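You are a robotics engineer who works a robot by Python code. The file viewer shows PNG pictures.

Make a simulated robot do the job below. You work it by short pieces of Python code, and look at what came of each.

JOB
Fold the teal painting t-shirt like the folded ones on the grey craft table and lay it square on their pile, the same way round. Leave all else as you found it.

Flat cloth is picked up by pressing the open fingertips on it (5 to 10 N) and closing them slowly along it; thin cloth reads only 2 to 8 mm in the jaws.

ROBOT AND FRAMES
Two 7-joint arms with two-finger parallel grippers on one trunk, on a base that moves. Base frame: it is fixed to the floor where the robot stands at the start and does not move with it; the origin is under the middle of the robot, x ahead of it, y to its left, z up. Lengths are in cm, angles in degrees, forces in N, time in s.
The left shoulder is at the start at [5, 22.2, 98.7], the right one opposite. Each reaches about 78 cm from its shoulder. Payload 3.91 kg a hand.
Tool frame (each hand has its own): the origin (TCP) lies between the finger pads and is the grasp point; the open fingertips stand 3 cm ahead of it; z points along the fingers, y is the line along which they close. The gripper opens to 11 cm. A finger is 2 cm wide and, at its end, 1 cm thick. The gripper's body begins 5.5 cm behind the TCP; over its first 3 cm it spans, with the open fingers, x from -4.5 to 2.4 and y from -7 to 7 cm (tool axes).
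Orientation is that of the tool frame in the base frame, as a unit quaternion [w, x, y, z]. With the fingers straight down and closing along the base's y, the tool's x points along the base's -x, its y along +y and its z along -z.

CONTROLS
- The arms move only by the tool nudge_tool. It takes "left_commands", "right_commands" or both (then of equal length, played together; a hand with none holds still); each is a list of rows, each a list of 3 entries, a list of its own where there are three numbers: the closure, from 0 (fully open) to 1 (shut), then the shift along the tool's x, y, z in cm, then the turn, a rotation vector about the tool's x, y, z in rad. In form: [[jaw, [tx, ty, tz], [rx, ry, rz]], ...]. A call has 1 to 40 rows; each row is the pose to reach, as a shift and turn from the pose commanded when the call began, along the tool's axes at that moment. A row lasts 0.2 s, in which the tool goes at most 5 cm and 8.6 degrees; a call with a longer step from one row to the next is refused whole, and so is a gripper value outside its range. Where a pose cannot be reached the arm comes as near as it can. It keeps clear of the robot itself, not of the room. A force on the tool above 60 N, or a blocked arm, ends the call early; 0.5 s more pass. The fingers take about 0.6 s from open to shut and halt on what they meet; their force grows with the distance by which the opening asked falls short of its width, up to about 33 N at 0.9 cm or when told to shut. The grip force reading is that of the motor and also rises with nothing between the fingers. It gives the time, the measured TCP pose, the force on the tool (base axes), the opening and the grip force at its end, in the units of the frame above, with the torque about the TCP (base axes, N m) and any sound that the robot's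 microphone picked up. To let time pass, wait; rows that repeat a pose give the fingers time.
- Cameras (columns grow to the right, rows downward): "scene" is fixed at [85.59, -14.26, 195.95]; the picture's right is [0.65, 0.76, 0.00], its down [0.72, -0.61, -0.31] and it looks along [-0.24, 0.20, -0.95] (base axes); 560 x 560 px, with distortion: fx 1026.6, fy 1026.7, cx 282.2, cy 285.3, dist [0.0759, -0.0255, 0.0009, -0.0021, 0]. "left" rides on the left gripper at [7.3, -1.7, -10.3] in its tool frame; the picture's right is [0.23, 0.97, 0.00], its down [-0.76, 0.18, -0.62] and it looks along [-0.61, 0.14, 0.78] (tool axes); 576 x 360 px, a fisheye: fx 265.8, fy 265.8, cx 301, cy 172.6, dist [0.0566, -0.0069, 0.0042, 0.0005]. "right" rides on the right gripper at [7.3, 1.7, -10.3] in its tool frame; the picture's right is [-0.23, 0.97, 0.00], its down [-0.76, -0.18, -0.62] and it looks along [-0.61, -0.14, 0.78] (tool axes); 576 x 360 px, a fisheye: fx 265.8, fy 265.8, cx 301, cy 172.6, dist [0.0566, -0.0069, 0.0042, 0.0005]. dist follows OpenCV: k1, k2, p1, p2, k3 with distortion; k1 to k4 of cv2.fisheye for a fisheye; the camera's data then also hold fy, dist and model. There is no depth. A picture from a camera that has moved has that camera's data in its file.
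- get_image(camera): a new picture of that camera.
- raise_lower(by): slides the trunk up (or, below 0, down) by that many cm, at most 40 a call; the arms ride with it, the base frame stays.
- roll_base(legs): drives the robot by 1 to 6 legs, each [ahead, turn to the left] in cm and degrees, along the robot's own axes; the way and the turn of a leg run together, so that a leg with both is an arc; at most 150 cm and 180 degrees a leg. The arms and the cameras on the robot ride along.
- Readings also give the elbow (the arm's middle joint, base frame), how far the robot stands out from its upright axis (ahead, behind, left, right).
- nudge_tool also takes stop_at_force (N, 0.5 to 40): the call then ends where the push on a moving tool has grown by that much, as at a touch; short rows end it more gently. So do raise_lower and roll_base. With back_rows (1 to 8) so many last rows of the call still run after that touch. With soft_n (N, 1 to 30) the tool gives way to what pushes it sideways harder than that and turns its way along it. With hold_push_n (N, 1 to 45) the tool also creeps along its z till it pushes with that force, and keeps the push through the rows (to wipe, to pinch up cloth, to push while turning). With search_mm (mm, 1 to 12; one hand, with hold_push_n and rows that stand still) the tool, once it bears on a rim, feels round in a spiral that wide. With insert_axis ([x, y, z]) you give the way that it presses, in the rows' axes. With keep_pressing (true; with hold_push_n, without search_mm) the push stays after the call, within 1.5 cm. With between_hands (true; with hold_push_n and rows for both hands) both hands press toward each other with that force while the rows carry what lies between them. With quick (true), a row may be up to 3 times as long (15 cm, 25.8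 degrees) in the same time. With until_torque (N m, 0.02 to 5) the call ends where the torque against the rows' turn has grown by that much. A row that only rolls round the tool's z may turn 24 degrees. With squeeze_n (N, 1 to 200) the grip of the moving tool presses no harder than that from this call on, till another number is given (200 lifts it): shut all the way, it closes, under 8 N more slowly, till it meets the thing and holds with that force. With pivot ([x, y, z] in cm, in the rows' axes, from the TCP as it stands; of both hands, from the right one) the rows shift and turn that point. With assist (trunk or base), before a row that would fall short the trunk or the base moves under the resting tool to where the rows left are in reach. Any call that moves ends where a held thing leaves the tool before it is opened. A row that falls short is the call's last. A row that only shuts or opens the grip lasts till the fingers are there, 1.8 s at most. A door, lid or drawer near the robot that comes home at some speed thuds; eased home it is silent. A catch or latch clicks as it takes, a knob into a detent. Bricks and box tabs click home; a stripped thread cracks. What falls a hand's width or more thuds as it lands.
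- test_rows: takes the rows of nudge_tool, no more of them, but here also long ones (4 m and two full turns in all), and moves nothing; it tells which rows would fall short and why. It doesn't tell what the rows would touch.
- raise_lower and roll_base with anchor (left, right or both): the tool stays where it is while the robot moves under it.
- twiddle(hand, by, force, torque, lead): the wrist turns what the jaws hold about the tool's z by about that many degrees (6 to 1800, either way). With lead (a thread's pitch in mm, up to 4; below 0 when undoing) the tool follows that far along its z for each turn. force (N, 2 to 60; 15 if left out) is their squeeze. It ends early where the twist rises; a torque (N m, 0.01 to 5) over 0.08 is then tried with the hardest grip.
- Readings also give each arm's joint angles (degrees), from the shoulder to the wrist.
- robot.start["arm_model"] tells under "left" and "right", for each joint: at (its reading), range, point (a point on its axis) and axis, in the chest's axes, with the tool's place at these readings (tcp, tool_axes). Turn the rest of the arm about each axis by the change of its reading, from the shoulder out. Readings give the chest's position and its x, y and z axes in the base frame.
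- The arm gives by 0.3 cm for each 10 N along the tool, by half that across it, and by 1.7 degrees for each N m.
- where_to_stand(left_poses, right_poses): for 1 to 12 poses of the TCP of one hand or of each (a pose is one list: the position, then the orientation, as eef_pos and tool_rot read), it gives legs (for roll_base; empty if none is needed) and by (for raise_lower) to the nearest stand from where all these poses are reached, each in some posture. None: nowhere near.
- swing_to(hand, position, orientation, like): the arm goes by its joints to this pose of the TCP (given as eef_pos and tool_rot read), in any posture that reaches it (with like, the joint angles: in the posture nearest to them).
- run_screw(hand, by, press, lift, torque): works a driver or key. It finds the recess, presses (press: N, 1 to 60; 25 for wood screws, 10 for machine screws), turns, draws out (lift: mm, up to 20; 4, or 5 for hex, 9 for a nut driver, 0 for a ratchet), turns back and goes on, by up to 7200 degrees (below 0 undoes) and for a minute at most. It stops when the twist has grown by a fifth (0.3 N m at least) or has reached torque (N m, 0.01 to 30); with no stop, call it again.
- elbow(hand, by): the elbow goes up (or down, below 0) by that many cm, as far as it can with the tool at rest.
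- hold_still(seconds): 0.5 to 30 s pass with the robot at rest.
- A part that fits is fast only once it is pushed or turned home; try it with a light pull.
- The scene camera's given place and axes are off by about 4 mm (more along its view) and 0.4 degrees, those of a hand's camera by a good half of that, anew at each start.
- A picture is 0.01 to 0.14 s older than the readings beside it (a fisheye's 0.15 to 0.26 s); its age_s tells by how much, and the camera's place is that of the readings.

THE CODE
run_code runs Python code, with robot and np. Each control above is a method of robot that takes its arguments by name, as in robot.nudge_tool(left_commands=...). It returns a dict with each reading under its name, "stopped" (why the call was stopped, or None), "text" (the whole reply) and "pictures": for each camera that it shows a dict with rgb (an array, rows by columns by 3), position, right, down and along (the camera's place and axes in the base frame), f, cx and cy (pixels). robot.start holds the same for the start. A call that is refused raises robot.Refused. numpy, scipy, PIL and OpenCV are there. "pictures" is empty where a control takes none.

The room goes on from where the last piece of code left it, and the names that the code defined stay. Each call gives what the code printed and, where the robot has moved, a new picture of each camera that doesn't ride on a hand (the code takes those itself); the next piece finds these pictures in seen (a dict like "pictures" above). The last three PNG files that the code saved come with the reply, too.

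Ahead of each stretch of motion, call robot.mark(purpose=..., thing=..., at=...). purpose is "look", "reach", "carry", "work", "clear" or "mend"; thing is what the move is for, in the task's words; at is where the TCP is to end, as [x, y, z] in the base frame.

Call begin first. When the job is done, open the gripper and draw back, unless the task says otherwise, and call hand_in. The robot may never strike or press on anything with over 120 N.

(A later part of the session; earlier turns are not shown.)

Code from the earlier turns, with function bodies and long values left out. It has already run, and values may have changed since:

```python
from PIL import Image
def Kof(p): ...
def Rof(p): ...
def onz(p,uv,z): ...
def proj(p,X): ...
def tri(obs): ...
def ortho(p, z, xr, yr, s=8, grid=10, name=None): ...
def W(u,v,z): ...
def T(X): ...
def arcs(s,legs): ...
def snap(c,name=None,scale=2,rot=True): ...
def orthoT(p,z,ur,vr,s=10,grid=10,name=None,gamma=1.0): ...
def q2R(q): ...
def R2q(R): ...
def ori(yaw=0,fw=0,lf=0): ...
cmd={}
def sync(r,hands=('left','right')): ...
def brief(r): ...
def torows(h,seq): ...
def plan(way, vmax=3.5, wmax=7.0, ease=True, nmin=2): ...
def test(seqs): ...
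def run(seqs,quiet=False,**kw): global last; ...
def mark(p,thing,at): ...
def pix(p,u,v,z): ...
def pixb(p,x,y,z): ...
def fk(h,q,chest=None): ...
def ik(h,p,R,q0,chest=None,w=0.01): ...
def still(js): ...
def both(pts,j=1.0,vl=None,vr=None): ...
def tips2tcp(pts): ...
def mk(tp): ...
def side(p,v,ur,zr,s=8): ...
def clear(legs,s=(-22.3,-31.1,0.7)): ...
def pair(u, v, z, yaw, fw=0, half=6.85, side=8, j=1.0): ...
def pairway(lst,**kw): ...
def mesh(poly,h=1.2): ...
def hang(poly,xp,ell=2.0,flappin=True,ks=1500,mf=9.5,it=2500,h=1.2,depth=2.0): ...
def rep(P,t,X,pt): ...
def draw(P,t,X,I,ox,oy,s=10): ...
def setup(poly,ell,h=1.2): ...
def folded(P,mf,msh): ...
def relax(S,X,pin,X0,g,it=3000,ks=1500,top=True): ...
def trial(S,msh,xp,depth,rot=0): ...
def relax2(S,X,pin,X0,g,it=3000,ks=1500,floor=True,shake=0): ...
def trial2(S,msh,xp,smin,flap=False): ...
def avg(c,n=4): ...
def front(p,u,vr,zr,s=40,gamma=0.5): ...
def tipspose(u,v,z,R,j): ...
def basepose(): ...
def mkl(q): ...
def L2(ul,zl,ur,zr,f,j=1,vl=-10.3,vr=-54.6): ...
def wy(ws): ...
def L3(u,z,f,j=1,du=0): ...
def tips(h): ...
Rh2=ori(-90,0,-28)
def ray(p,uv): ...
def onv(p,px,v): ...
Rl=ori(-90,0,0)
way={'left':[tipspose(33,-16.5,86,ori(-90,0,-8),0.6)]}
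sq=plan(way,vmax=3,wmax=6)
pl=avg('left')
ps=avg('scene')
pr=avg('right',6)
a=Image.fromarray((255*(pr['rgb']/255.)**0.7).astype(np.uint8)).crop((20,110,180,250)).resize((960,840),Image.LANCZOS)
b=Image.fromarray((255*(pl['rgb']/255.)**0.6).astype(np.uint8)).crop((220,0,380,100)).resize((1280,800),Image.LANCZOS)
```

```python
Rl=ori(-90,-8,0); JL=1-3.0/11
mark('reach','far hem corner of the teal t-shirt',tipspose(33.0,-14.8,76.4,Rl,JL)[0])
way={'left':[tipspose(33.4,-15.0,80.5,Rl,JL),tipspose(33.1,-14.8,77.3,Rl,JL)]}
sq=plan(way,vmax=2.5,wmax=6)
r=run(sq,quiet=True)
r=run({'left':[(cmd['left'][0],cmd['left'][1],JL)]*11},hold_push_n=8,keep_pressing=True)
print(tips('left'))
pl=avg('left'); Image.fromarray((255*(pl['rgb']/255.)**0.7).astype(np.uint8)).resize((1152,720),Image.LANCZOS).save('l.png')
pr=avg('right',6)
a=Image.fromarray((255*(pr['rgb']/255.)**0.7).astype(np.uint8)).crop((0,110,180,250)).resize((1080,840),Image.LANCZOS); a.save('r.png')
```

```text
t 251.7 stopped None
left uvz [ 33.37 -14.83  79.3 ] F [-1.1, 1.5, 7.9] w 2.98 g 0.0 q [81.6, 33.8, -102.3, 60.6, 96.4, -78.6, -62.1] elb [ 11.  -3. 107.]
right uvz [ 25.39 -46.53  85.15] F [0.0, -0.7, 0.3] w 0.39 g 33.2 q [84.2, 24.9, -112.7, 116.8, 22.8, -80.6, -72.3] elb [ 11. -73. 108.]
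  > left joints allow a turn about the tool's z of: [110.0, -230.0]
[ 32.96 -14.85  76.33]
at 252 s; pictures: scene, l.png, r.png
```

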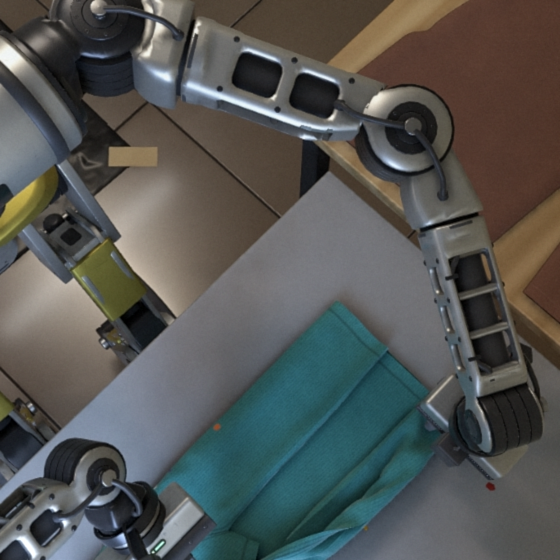

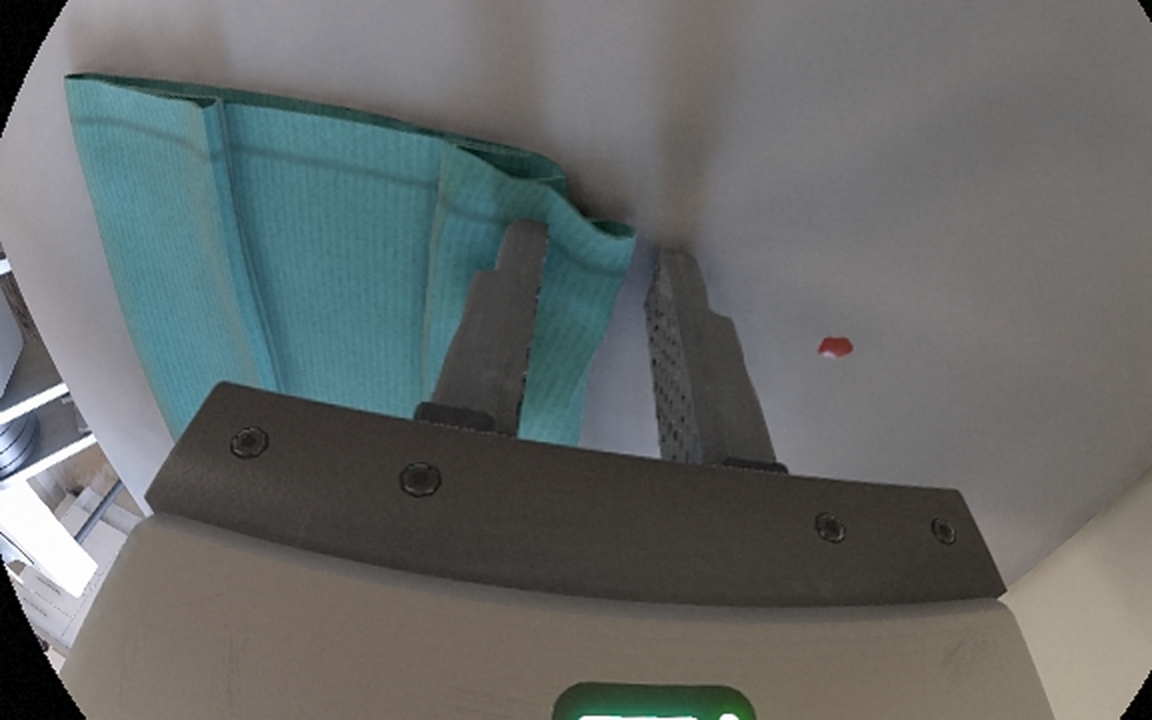

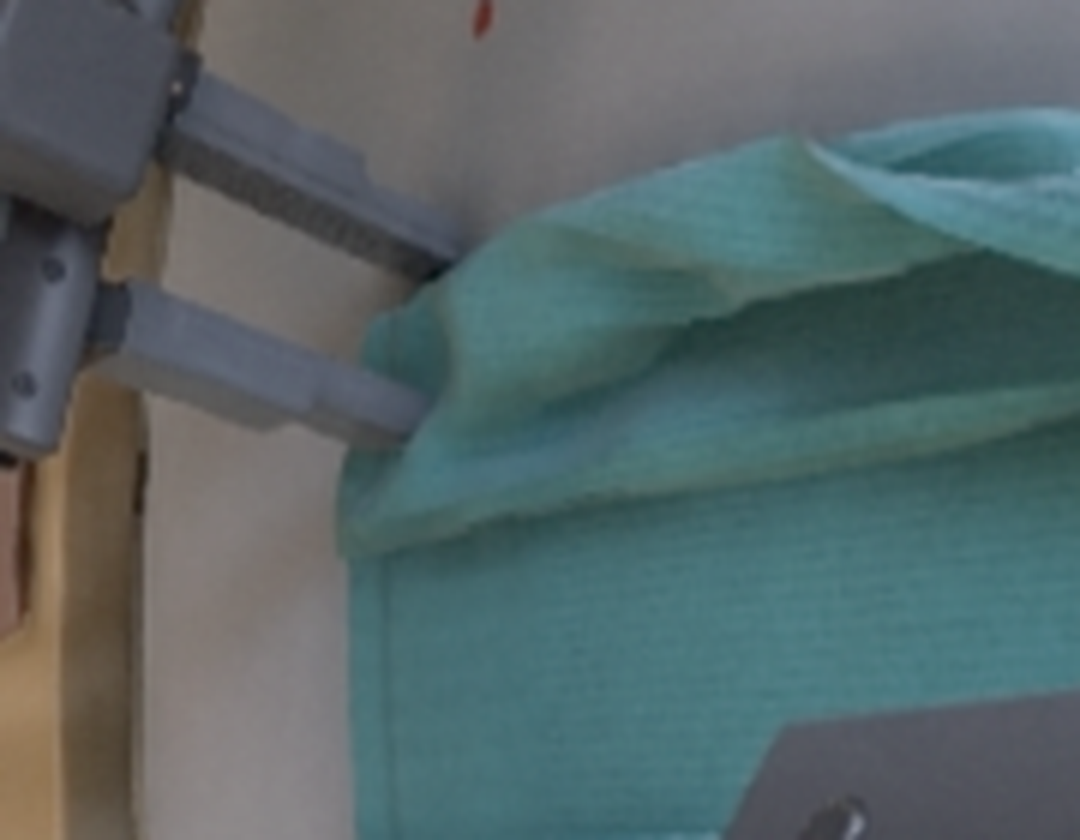

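```python
mark('work','far side of the teal t-shirt (fold over)',tipspose(31,-14.8,81.8,ori(-90,20),1)[0])
r=run({'left':[(cmd['left'][0],cmd['left'][1],j) for j in [0.78,0.84,1,1,1,1]]},hold_push_n=8)
way={'left':[tipspose(32.9,-14.8,78.6,ori(-90,0),1),tipspose(31.2,-14.6,81.6,ori(-90,20),1)]}
sq=plan(way,vmax=1.6,wmax=6)
r=run(sq); sync(r,['left'])
print(tips('left'))
pl=avg('left'); Image.fromarray((255*(pl['rgb']/255.)**0.7).astype(np.uint8)).resize((1152,720),Image.LANCZOS).save('l.png')
ps=avg('scene'); orthoT(ps,76.6,(0,40),(-50,-4),s=20,grid=5,name='o.png')
```

```text
t 253.9 stopped None
left uvz [ 33.34 -14.85  79.37] F [-0.6, 3.9, 7.6] w 0.26 g 27.5 q [81.6, 33.6, -102.2, 60.2, 96.5, -79.1, -62.2] elb [ 11.  -3. 107.]
right uvz [ 25.4  -46.52  85.16] F [0.1, -0.6, 0.1] w 0.39 g 33.1 q [84.2, 24.9, -112.7, 116.8, 22.8, -80.6, -72.3] elb [ 11. -73. 108.]
  > left joints allow a turn about the tool's z of: [110.0, -230.0]
t 255.8 stopped None
left uvz [ 30.12 -14.57  84.05] F [0.8, 2.1, -0.3] w 0.26 g 27.2 q [86.9, 55.5, -103.8, 103.0, 67.0, -62.4, -33.1] elb [  4.   5. 110.]
right uvz [ 25.44 -46.53  85.13] F [-0.5, -0.5, 0.0] w 0.39 g 32.5 q [84.2, 24.9, -112.7, 116.8, 22.8, -80.6, -72.3] elb [ 11. -73. 108.]
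  > left joints allow a turn about the tool's z of: [140.0, -210.0]
[ 31.16 -14.58  81.24]
at 256 s; pictures: scene, l.png, o.png
```

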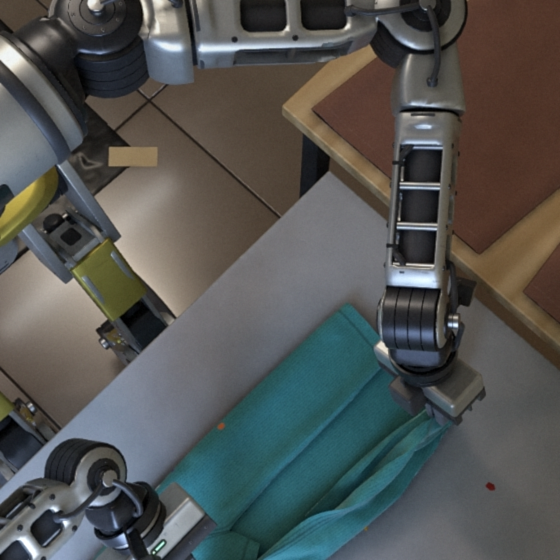

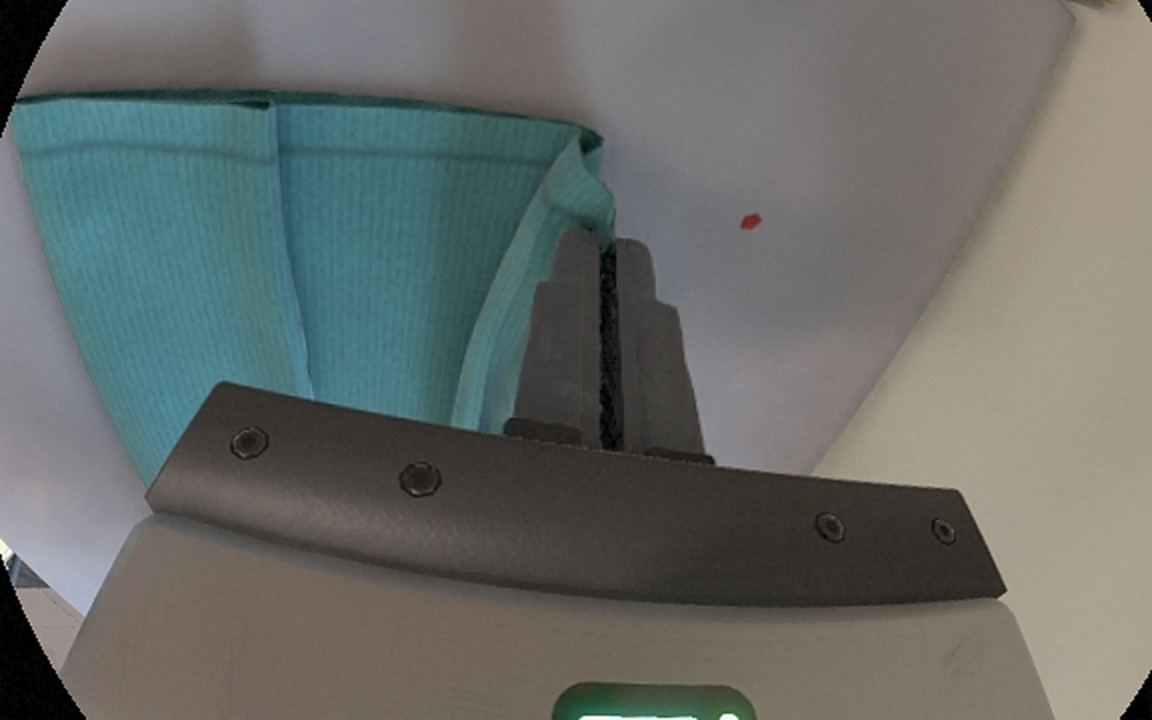

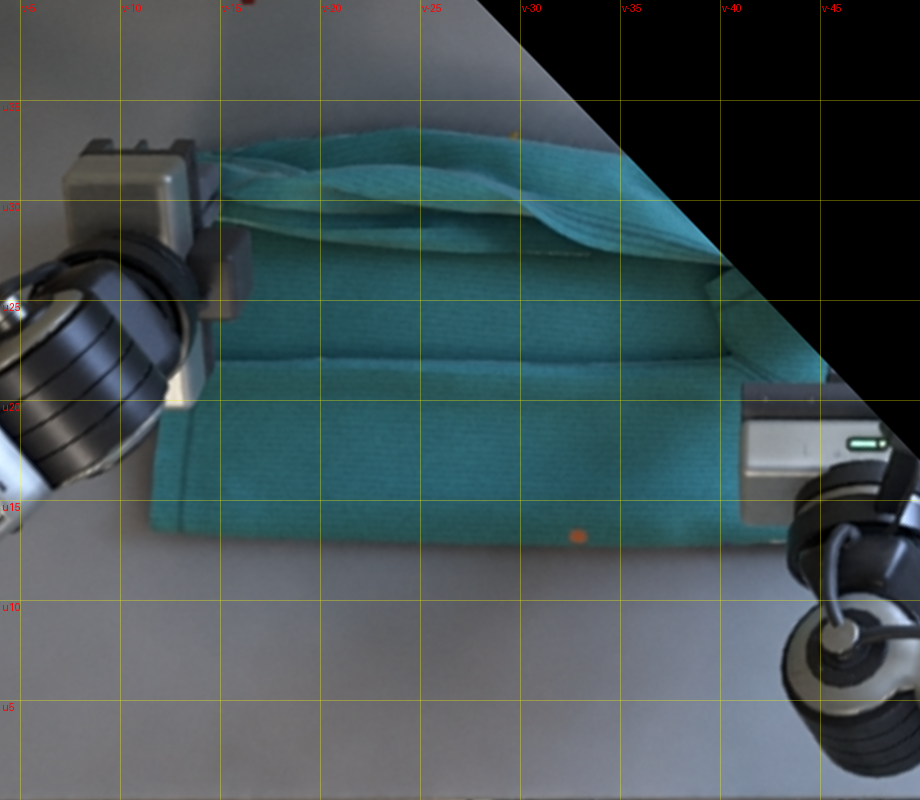

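```python
way={'left':[tipspose(29.2,-14.5,80.7,ori(-90,32),1),tipspose(26.8,-14.4,79.0,ori(-90,44),1)],
     'right':[tipspose(26.2,-46.4,82.3,ori(180,52),1),tipspose(24.6,-46.3,81.2,ori(180,55),1)]}
sq=plan(way,vmax=1.3,wmax=5)
r=run(sq)
print(tips('left'),tips('right'))
pl=avg('left'); Image.fromarray((255*(pl['rgb']/255.)**0.7).astype(np.uint8)).resize((1152,720),Image.LANCZOS).save('l.png')
ps=avg('scene'); orthoT(ps,76.6,(0,40),(-50,-4),s=20,grid=5,name='o.png')
pr=avg('right'); orthoT(pr,77,(10,42),(-70,-8),s=18,grid=5,name='or.png',gamma=0.8)
```

```text
t 257.9 stopped None
left uvz [ 24.74 -14.38  81.13] F [1.1, 3.4, 1.5] w 0.26 g 27.3 q [75.7, 66.3, -109.7, 124.1, 16.2, -57.1, -0.1] elb [ -1.   9. 107.]
right uvz [ 22.08 -46.19  82.92] F [-0.3, 0.3, -0.8] w 0.39 g 33.2 q [79.6, 22.9, -117.0, 120.9, 11.8, -88.4, -65.7] elb [ 11. -73. 105.]
  > left joints allow a turn about the tool's z of: [190.0, -270.0]
  > right joints allow a turn about the tool's z of: [280.0, -140.0]
[ 26.83 -14.38  78.98] [ 24.53 -46.2   81.19]
at 258 s; pictures: scene, l.png, o.png, or.png
```

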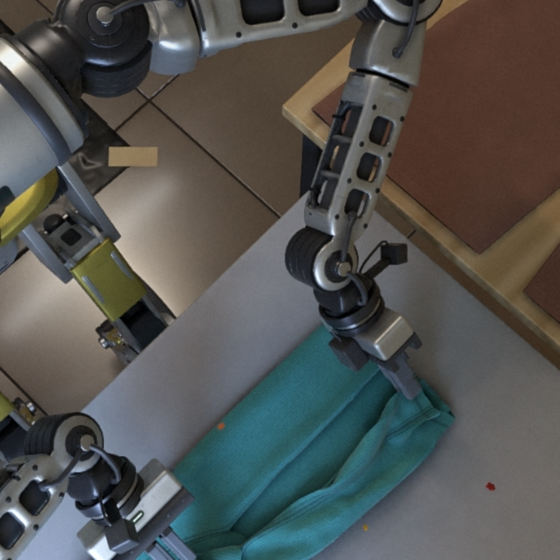

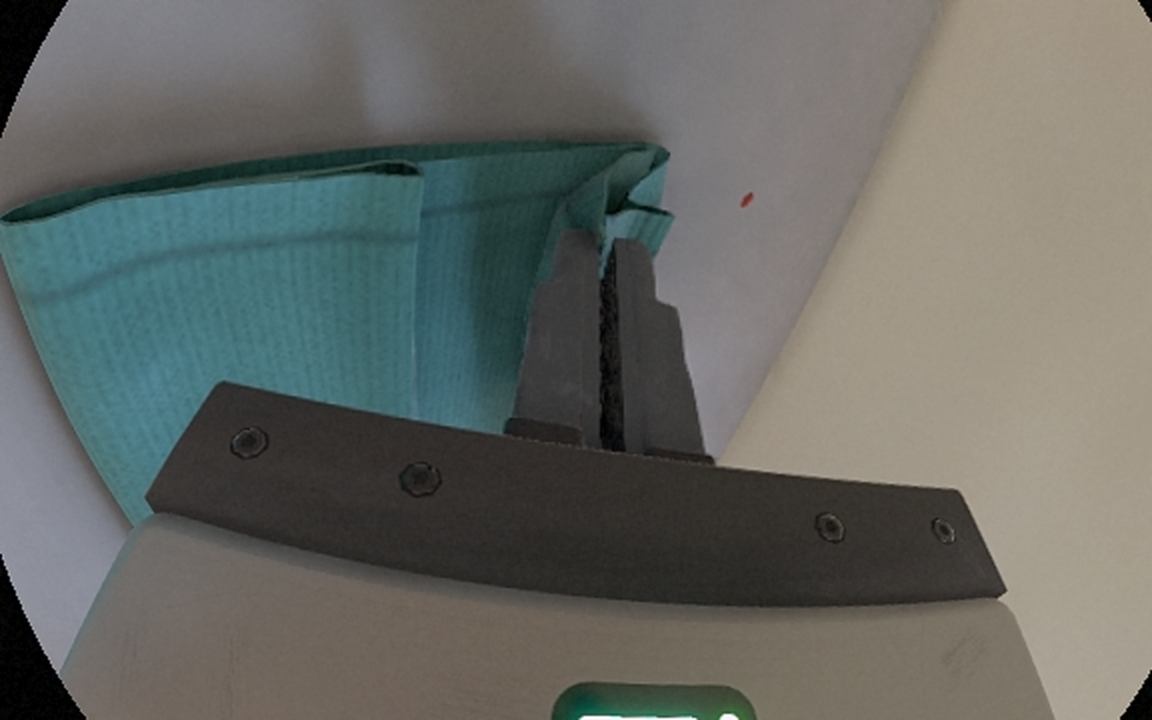

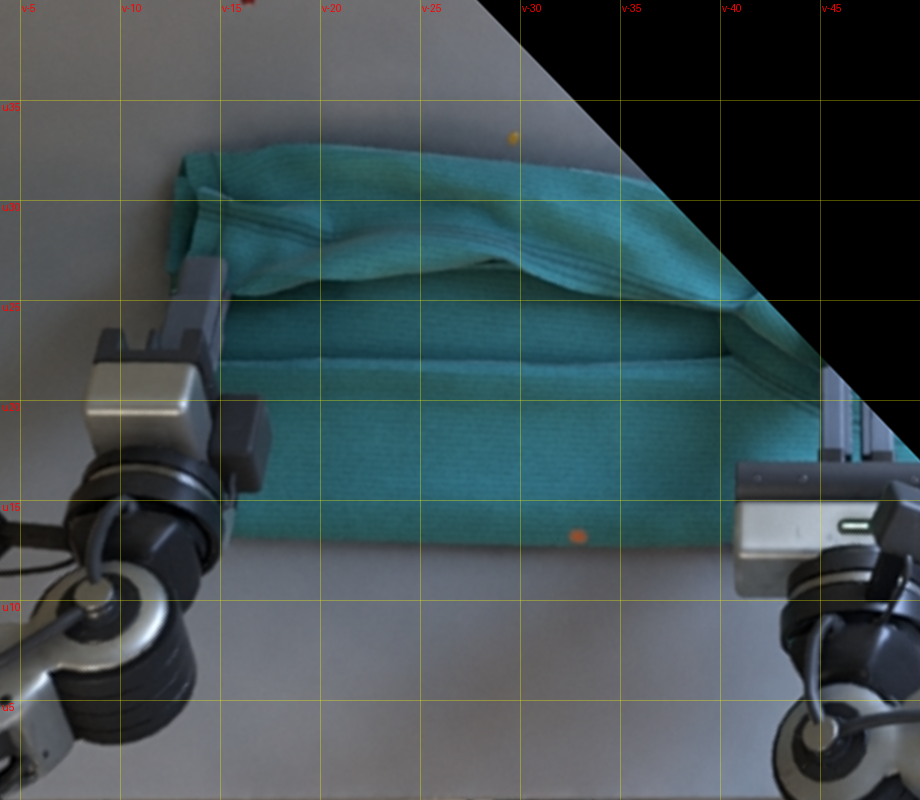

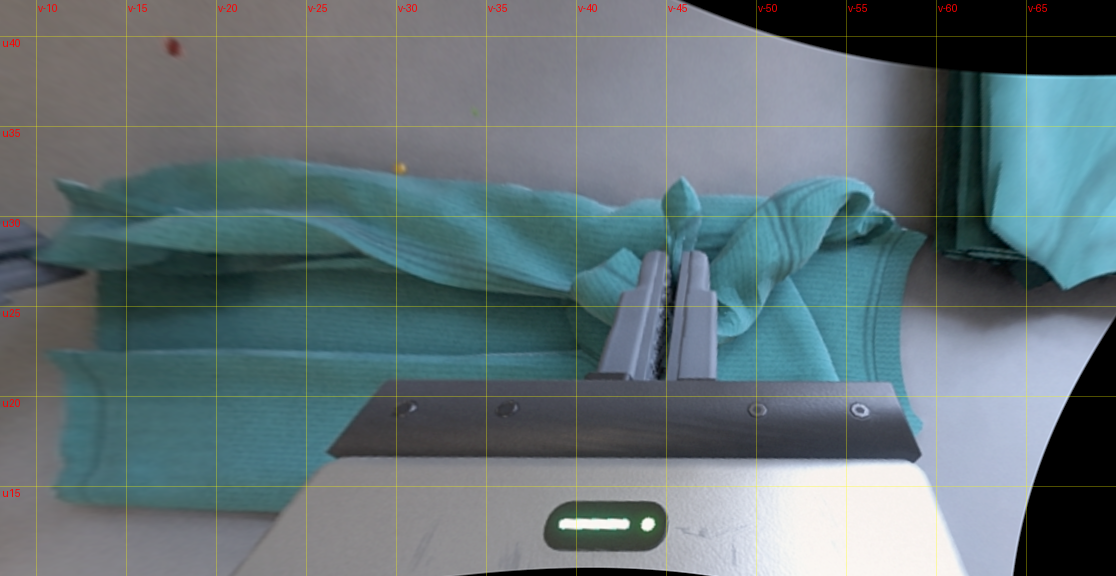

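```python
mark('work','far side of the teal t-shirt (lay down)',tipspose(25,-14.4,78.2,ori(-90,45),1)[0])
way={'left':[tipspose(25.0,-14.4,78.2,ori(-90,45),1)],
     'right':[tipspose(26.6,-46.3,82.2,ori(180,55),1)]}
sq=plan(way,vmax=0.9,wmax=5)
r=run(sq,quiet=True)
mark('clear','far side of the teal t-shirt',tipspose(29,-26,85,ori(-90,15,-12),0.8)[0])
way={'left':[tipspose(24.7,-14.4,78.5,ori(-90,45),0.8),tipspose(22.8,-14.4,80.2,ori(-90,40),0.76),tipspose(23.5,-17,84,ori(-90,28,-5),0.76),tipspose(31.5,-33,85.5,ori(-90,3,-25),1)]}
sq=plan(way,vmax=2.4,wmax=6)
print([round(s[2],2) for s in sq['left']])
sq['left']=[(cmd['left'][0],cmd['left'][1],0.85)]+sq['left']
sq['left']=[(p,R,min(j,0.8) if i in (1,2) else j) for i,(p,R,j) in enumerate(sq['left'])]
r=run(sq)
print(tips('left'),tips('right'))
pl=avg('left'); Image.fromarray((255*(pl['rgb']/255.)**0.7).astype(np.uint8)).resize((1152,720),Image.LANCZOS).save('l.png')
pr=avg('right'); orthoT(pr,77,(10,42),(-70,-8),s=18,grid=5,name='or.png',gamma=0.8)
Image.fromarray(pr['rgb']).resize((1152,720),Image.LANCZOS).save('r.png')
```

```text
[np.float64(0.8), np.float64(0.77), np.float64(0.76), np.float64(0.76), np.float64(0.78), np.float64(0.81), np.float64(0.84), np.float64(0.87), np.float64(0.9), np.float64(0.93), np.float64(0.96), np.float64(0.99), np.float64(1.0)]
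t 262.7 stopped None
left uvz [ 31.33 -31.77  88.1 ] F [0.1, 3.1, -1.0] w 0.0 g 25.5 q [83.8, 35.2, -92.0, 84.4, 100.2, -63.0, -42.4] elb [ 11.  -3. 108.]
right uvz [ 24.08 -46.23  83.92] F [-2.1, 1.1, -3.2] w 0.39 g 32.7 q [81.4, 23.2, -116.3, 118.2, 13.9, -84.9, -67.1] elb [ 11. -73. 106.]
  > left joints allow a turn about the tool's z of: [130.0, -220.0]
[ 31.48 -33.04  85.39] [ 26.52 -46.24  82.18]
at 263 s; pictures: scene, l.png, or.png, r.png
```

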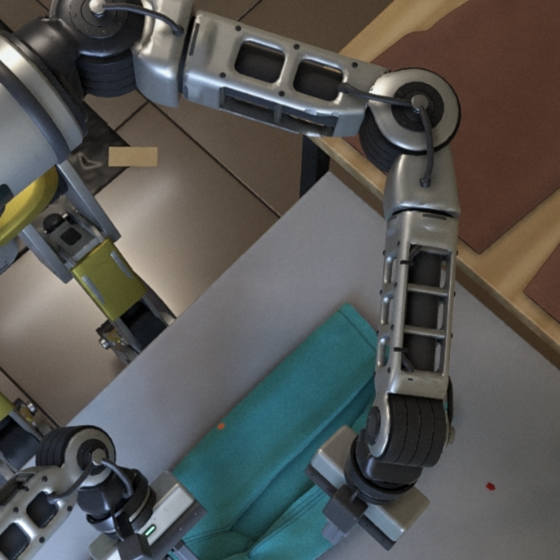

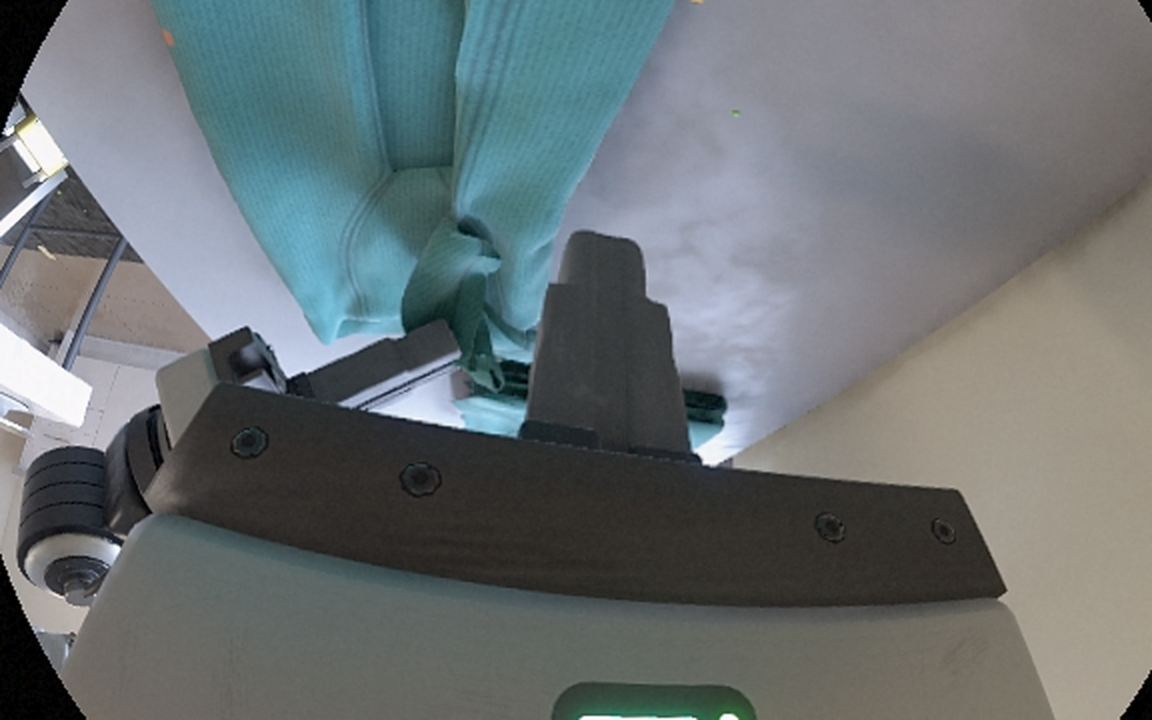

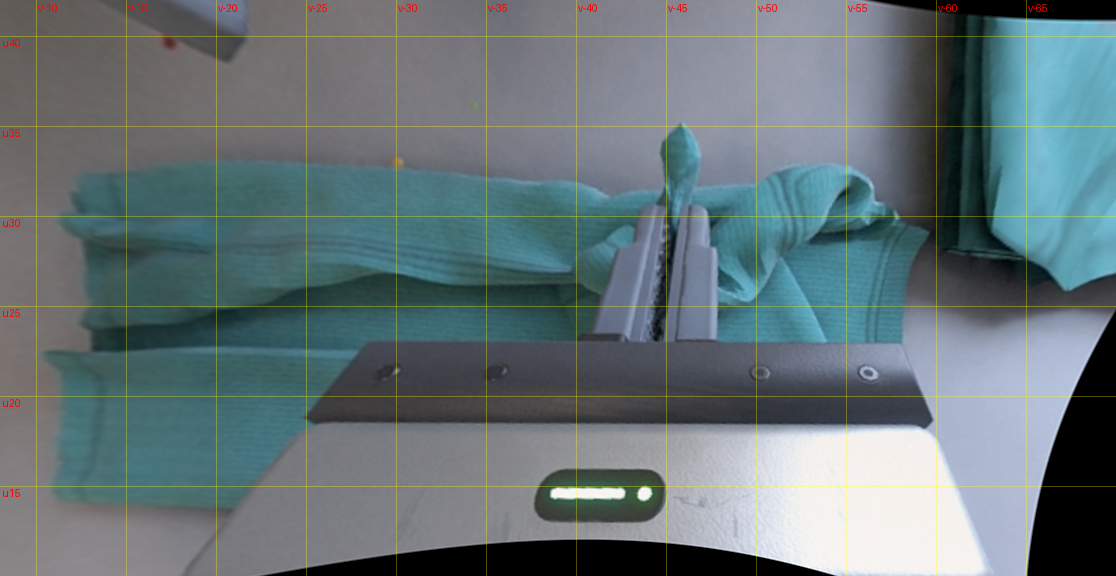

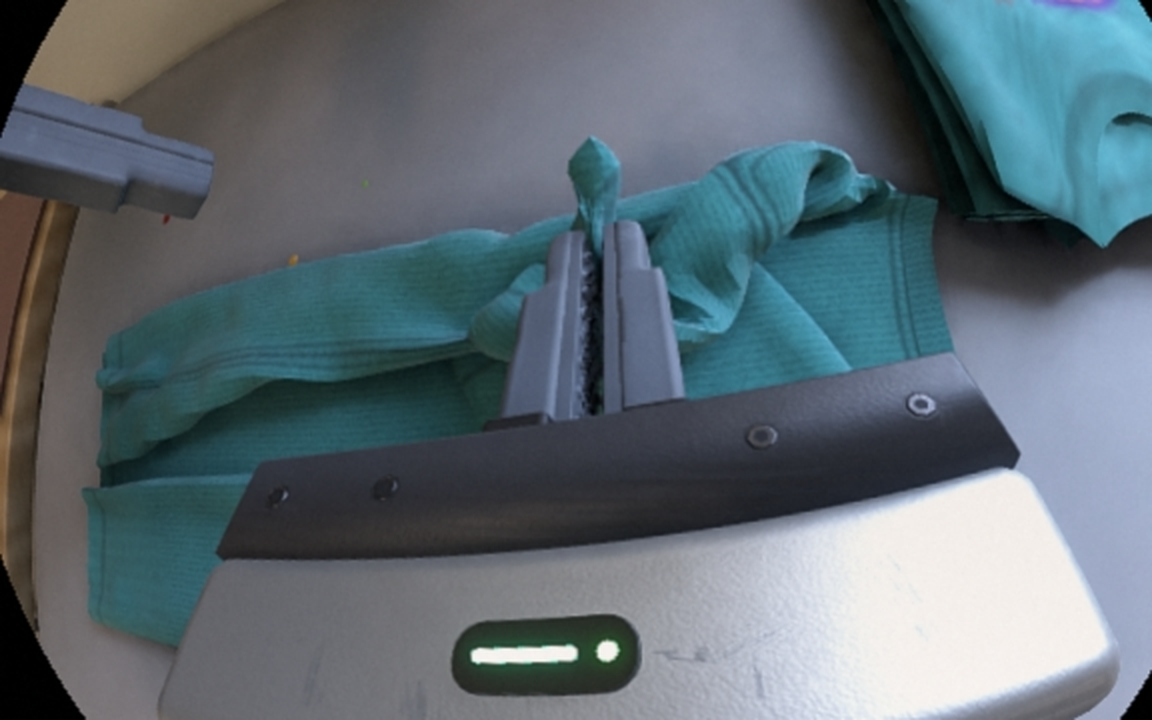

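```python
mark('reach','fold of the teal t-shirt (hold it down)',tipspose(30.2,-45.8,77,Rh2,1)[0])
way={'left':[tipspose(31.8,-42,82.5,Rh2,1),tipspose(30.6,-45.2,78.8,Rh2,1),tipspose(30.3,-45.8,77.6,Rh2,1)]}
sq=plan(way,vmax=2.4,wmax=6)
t=robot.test_rows(left_commands=torows('left',sq['left'])); print(t['text'][:400])
if 'every row' in t['text']:
    r=run(sq,quiet=True)
    r=run({'left':[(cmd['left'][0],cmd['left'][1],1)]*8},hold_push_n=7,keep_pressing=True)
    print(tips('left'),tips('right'))
    pr=avg('right'); Image.fromarray(pr['rgb']).resize((1152,720),Image.LANCZOS).save('r.png')
```

```text
every row is in reach
t 266.9 stopped None
left uvz [ 30.28 -44.73  79.6 ] F [0.3, 2.9, 5.3] w 0.0 g 25.5 q [75.3, 13.3, -95.6, 67.2, 98.3, -53.7, -40.5] elb [ 14. -13. 104.]
right uvz [ 24.06 -46.24  83.93] F [-2.0, 1.3, -1.6] w 0.39 g 32.7 q [81.6, 23.2, -116.2, 118.3, 14.0, -84.9, -67.1] elb [ 11. -73. 106.]
  > left joints allow a turn about the tool's z of: [130.0, -240.0]
[ 30.27 -46.13  76.95] [ 26.5  -46.25  82.19]
at 267 s; pictures: scene, r.png
```

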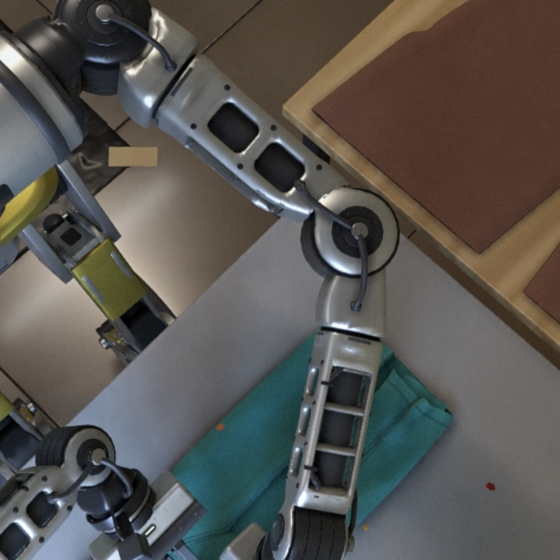

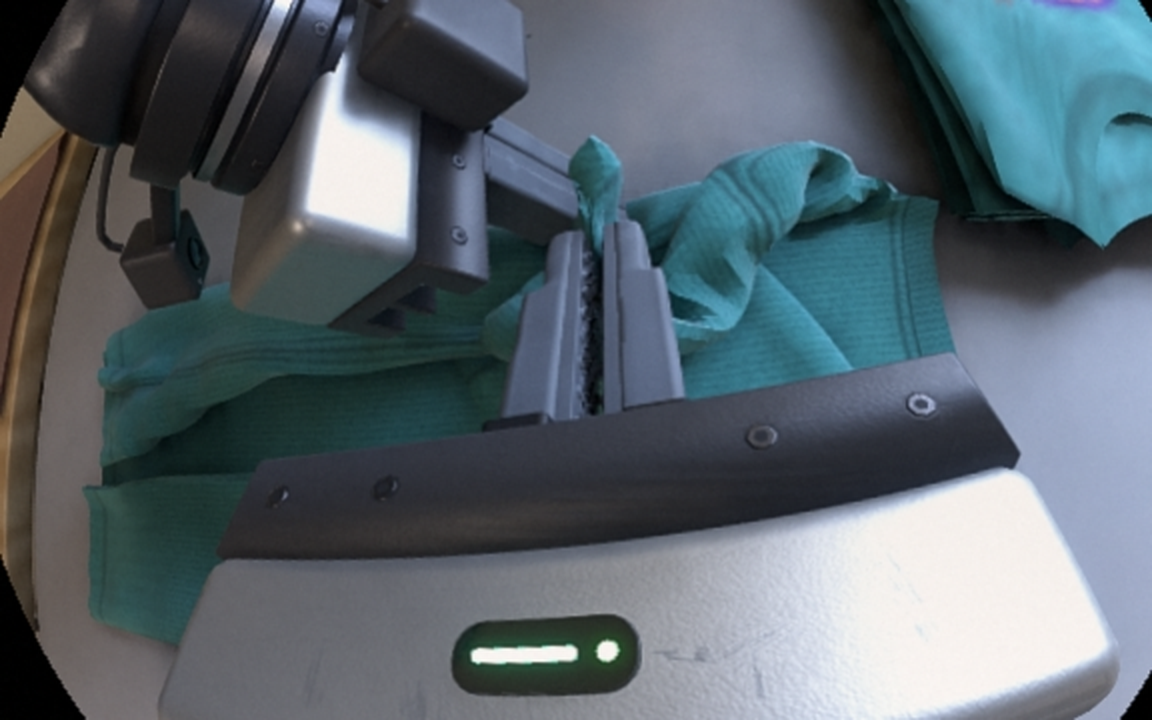

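```python
mark('work','far sleeve of the teal t-shirt (draw flat)',tipspose(20.3,-46.6,79.4,ori(180,57),1)[0])
way={'right':[tipspose(23.3,-46.4,80.6,ori(180,56),1),tipspose(20.3,-46.6,79.4,ori(180,57),1)]}
sq=plan(way,vmax=1.3,wmax=4)
r=run(sq)
print(tips('left'),tips('right'))
pr=avg('right'); Image.fromarray(pr['rgb']).resize((1152,720),Image.LANCZOS).save('r.png'); orthoT(pr,77,(10,42),(-70,-8),s=18,grid=5,name='or.png',gamma=0.8)
pl=avg('left'); Image.fromarray((255*(pl['rgb']/255.)**0.7).astype(np.uint8)).resize((1152,720),Image.LANCZOS).save('l.png')
```

```text
t 269.0 stopped None
left uvz [ 30.2  -44.74  79.59] F [-1.0, 3.1, 5.5] w 0.0 g 25.4 q [75.3, 13.3, -95.6, 67.3, 98.3, -53.8, -40.5] elb [ 14. -13. 104.]
right uvz [ 17.77 -46.51  81.04] F [1.6, 0.7, -3.7] w 0.39 g 32.6 q [74.3, 21.1, -122.2, 124.5, 3.2, -96.4, -60.6] elb [ 11. -72. 102.]
  > right joints allow a turn about the tool's z of: [280.0, -140.0]
[ 30.19 -46.15  76.94] [ 20.28 -46.52  79.41]
at 269 s; pictures: scene, r.png, or.png, l.png
```

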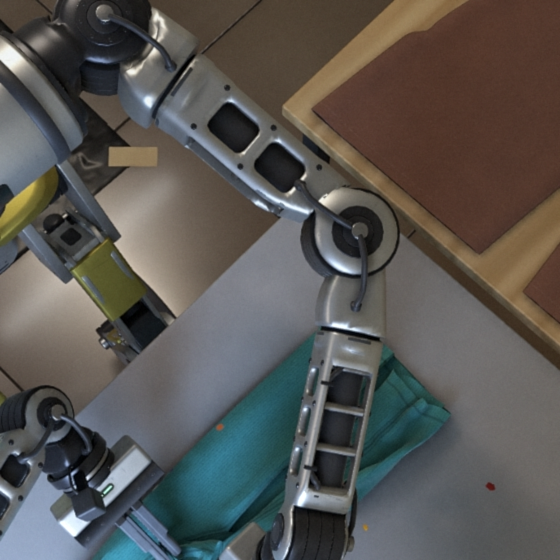

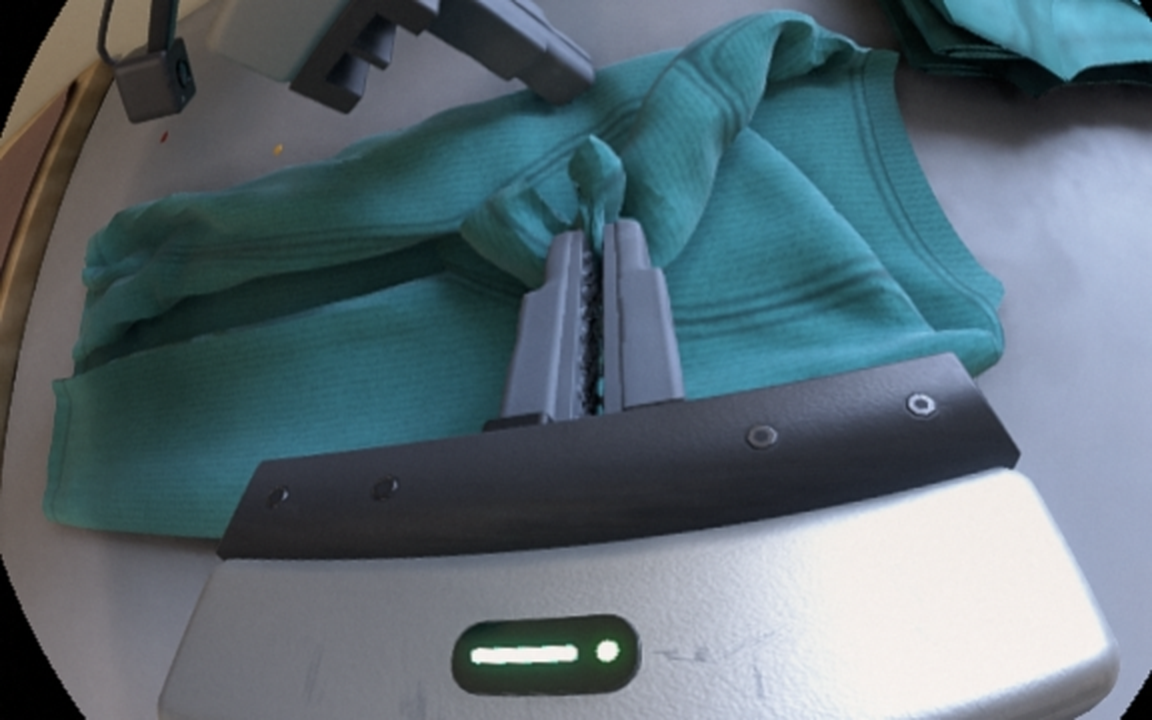

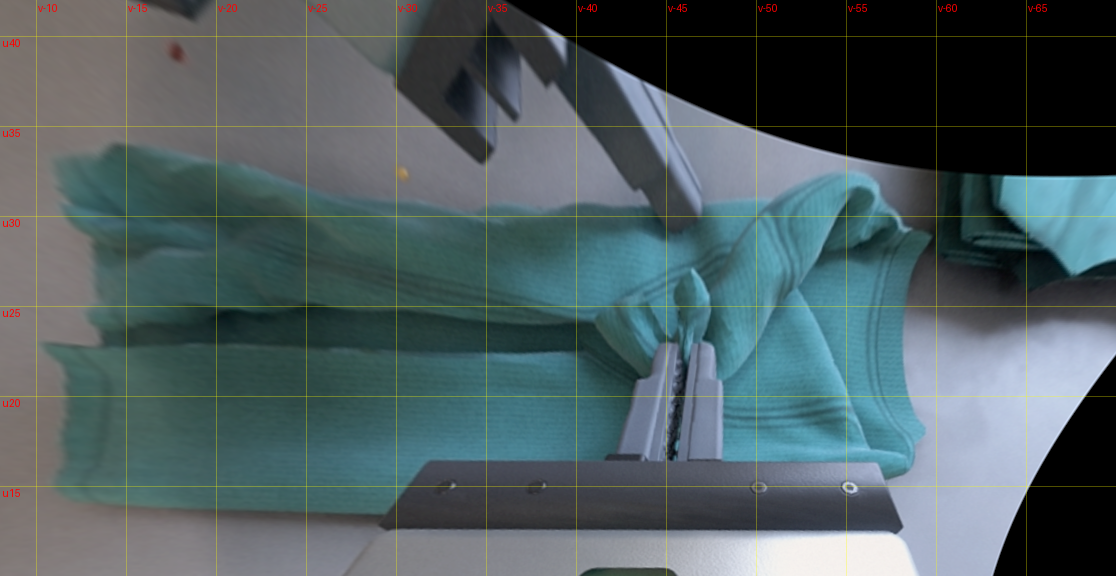

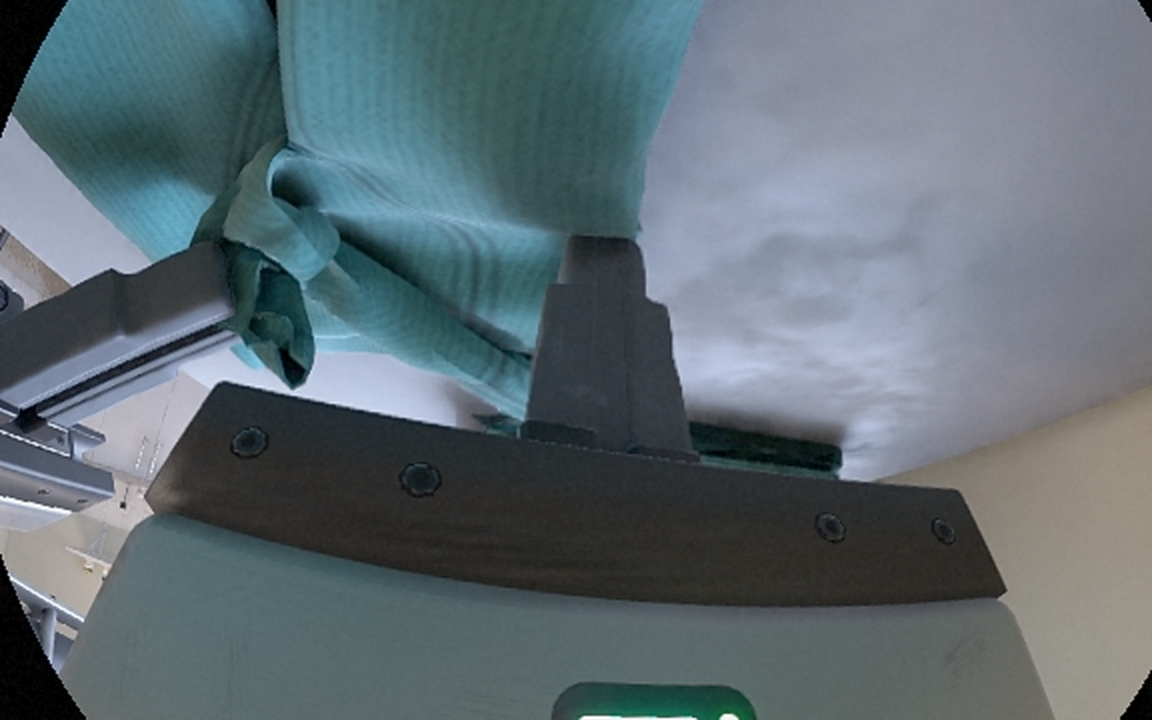

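```python
mark('clear','far sleeve of the teal t-shirt',tipspose(17,-45.5,86,ori(180,45),0.6)[0])
way={'right':[tipspose(20.0,-45.9,79.0,ori(180,57),0.62),tipspose(17.5,-45.6,79.2,ori(180,55),0.55),tipspose(15.5,-45.8,82,ori(180,48),0.55),tipspose(17,-47,87,ori(180,42),0.55)]}
sq=plan(way,vmax=1.6,wmax=5)
print([round(s[2],2) for s in sq['right']])
t=robot.test_rows(right_commands=torows('right',sq['right'])); print(t['text'][:400])
if 'every row' in t['text']:
    r=run(sq)
    print(tips('left'),tips('right'))
    pr=avg('right'); Image.fromarray(pr['rgb']).resize((1152,720),Image.LANCZOS).save('r.png'); orthoT(pr,77,(10,42),(-70,-8),s=18,grid=5,name='or.png',gamma=0.8)
    pl=avg('left'); Image.fromarray((255*(pl['rgb']/255.)**0.7).astype(np.uint8)).resize((1152,720),Image.LANCZOS).save('l.png')
```

```text
[np.float64(0.74), np.float64(0.6), np.float64(0.55), np.float64(0.55), np.float64(0.55), np.float64(0.55), np.float64(0.55), np.float64(0.55), np.float64(0.55), np.float64(0.55)]
every row is in reach
t 271.7 stopped None
left uvz [ 30.23 -44.74  79.58] F [-0.6, 3.5, 5.6] w 0.0 g 25.0 q [75.1, 13.3, -95.6, 67.2, 98.2, -53.6, -40.6] elb [ 14. -13. 104.]
right uvz [ 14.87 -46.96  89.19] F [-1.4, -0.3, -3.6] w 4.95 g 0.1 q [82.2, 26.7, -103.8, 137.5, 33.3, -99.1, -70.0] elb [ 10. -74. 107.]
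  > right joints allow a turn about the tool's z of: [260.0, -160.0]
[ 30.22 -46.15  76.93] [ 16.88 -46.97  86.96]
at 272 s; pictures: scene, r.png, or.png, l.png
```

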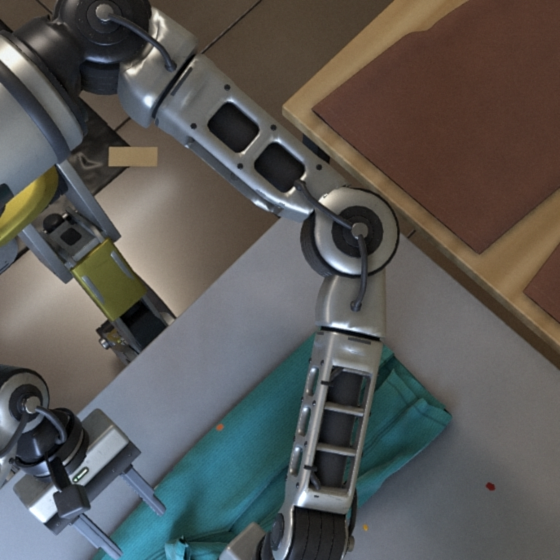

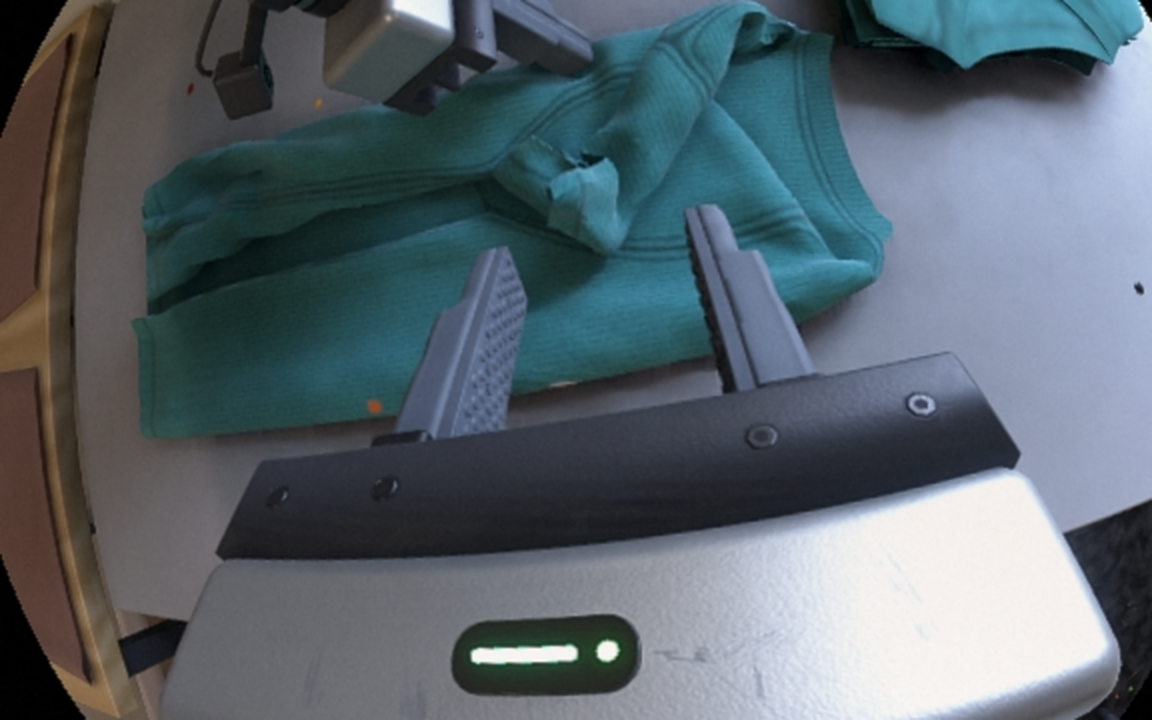

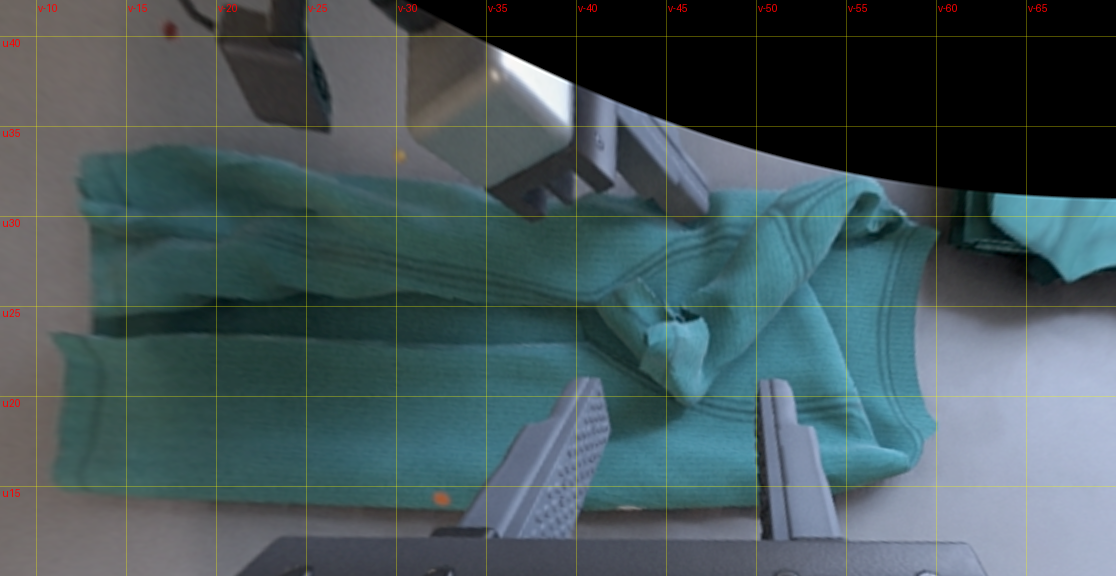

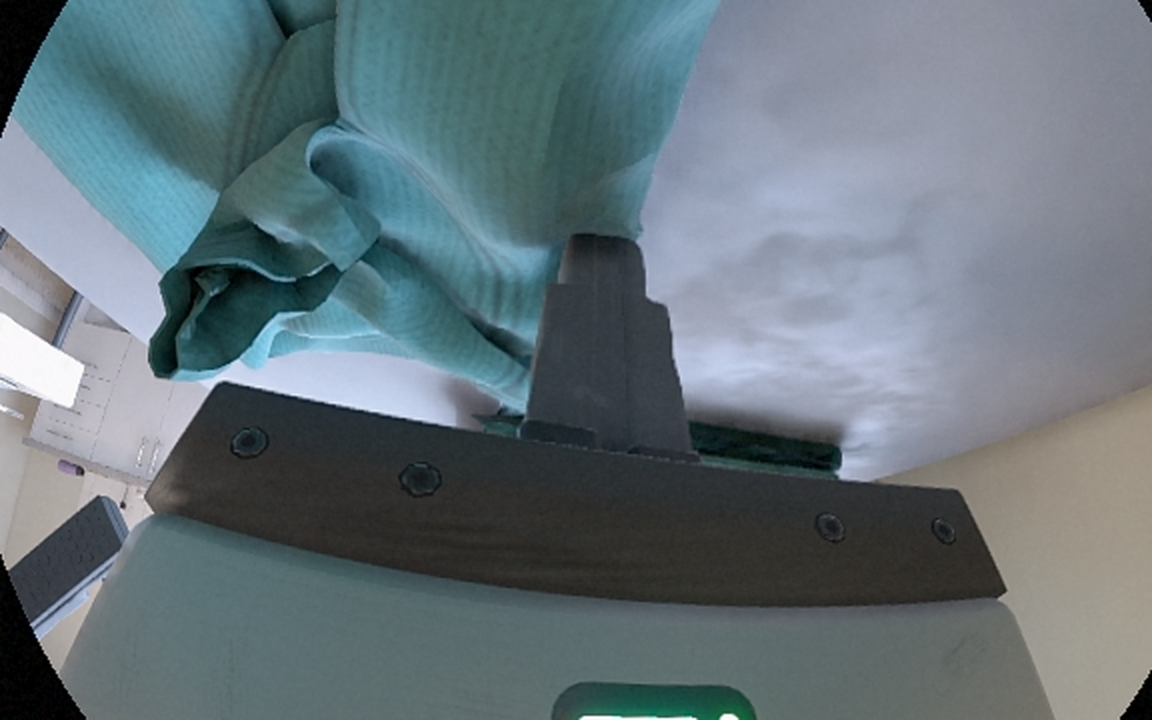

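```python
a=Image.fromarray((255*(pr['rgb']/255.)**0.8).astype(np.uint8)).crop((230,0,430,140)).resize((1400,980),Image.LANCZOS); a.save('r.png')
for a_,b_ in [((165/2,370/2),(605/2,160/2)),((165/2,370/2),(590/2,168/2)),((165/2,275/2),(552/2,190/2)),((378/2,238/2),(535/2,138/2)),((340/2,122/2),(492/2,175/2))]:
    X,e=tri([(pl,a_),(pr,b_)]); print(T(X).round(1),e)
```

```text
[ 20.3 -46.5  83.1] [1.42, 1.42]
[ 20.4 -46.   83. ] [1.17, 1.17]
[ 20.7 -44.1  81.2] [1.11, 1.11]
[ 24.9 -43.9  79.1] [0.32, 0.32]
[ 24.2 -41.3  78.1] [0.28, 0.28]
at 272 s; pictures: r.png
```

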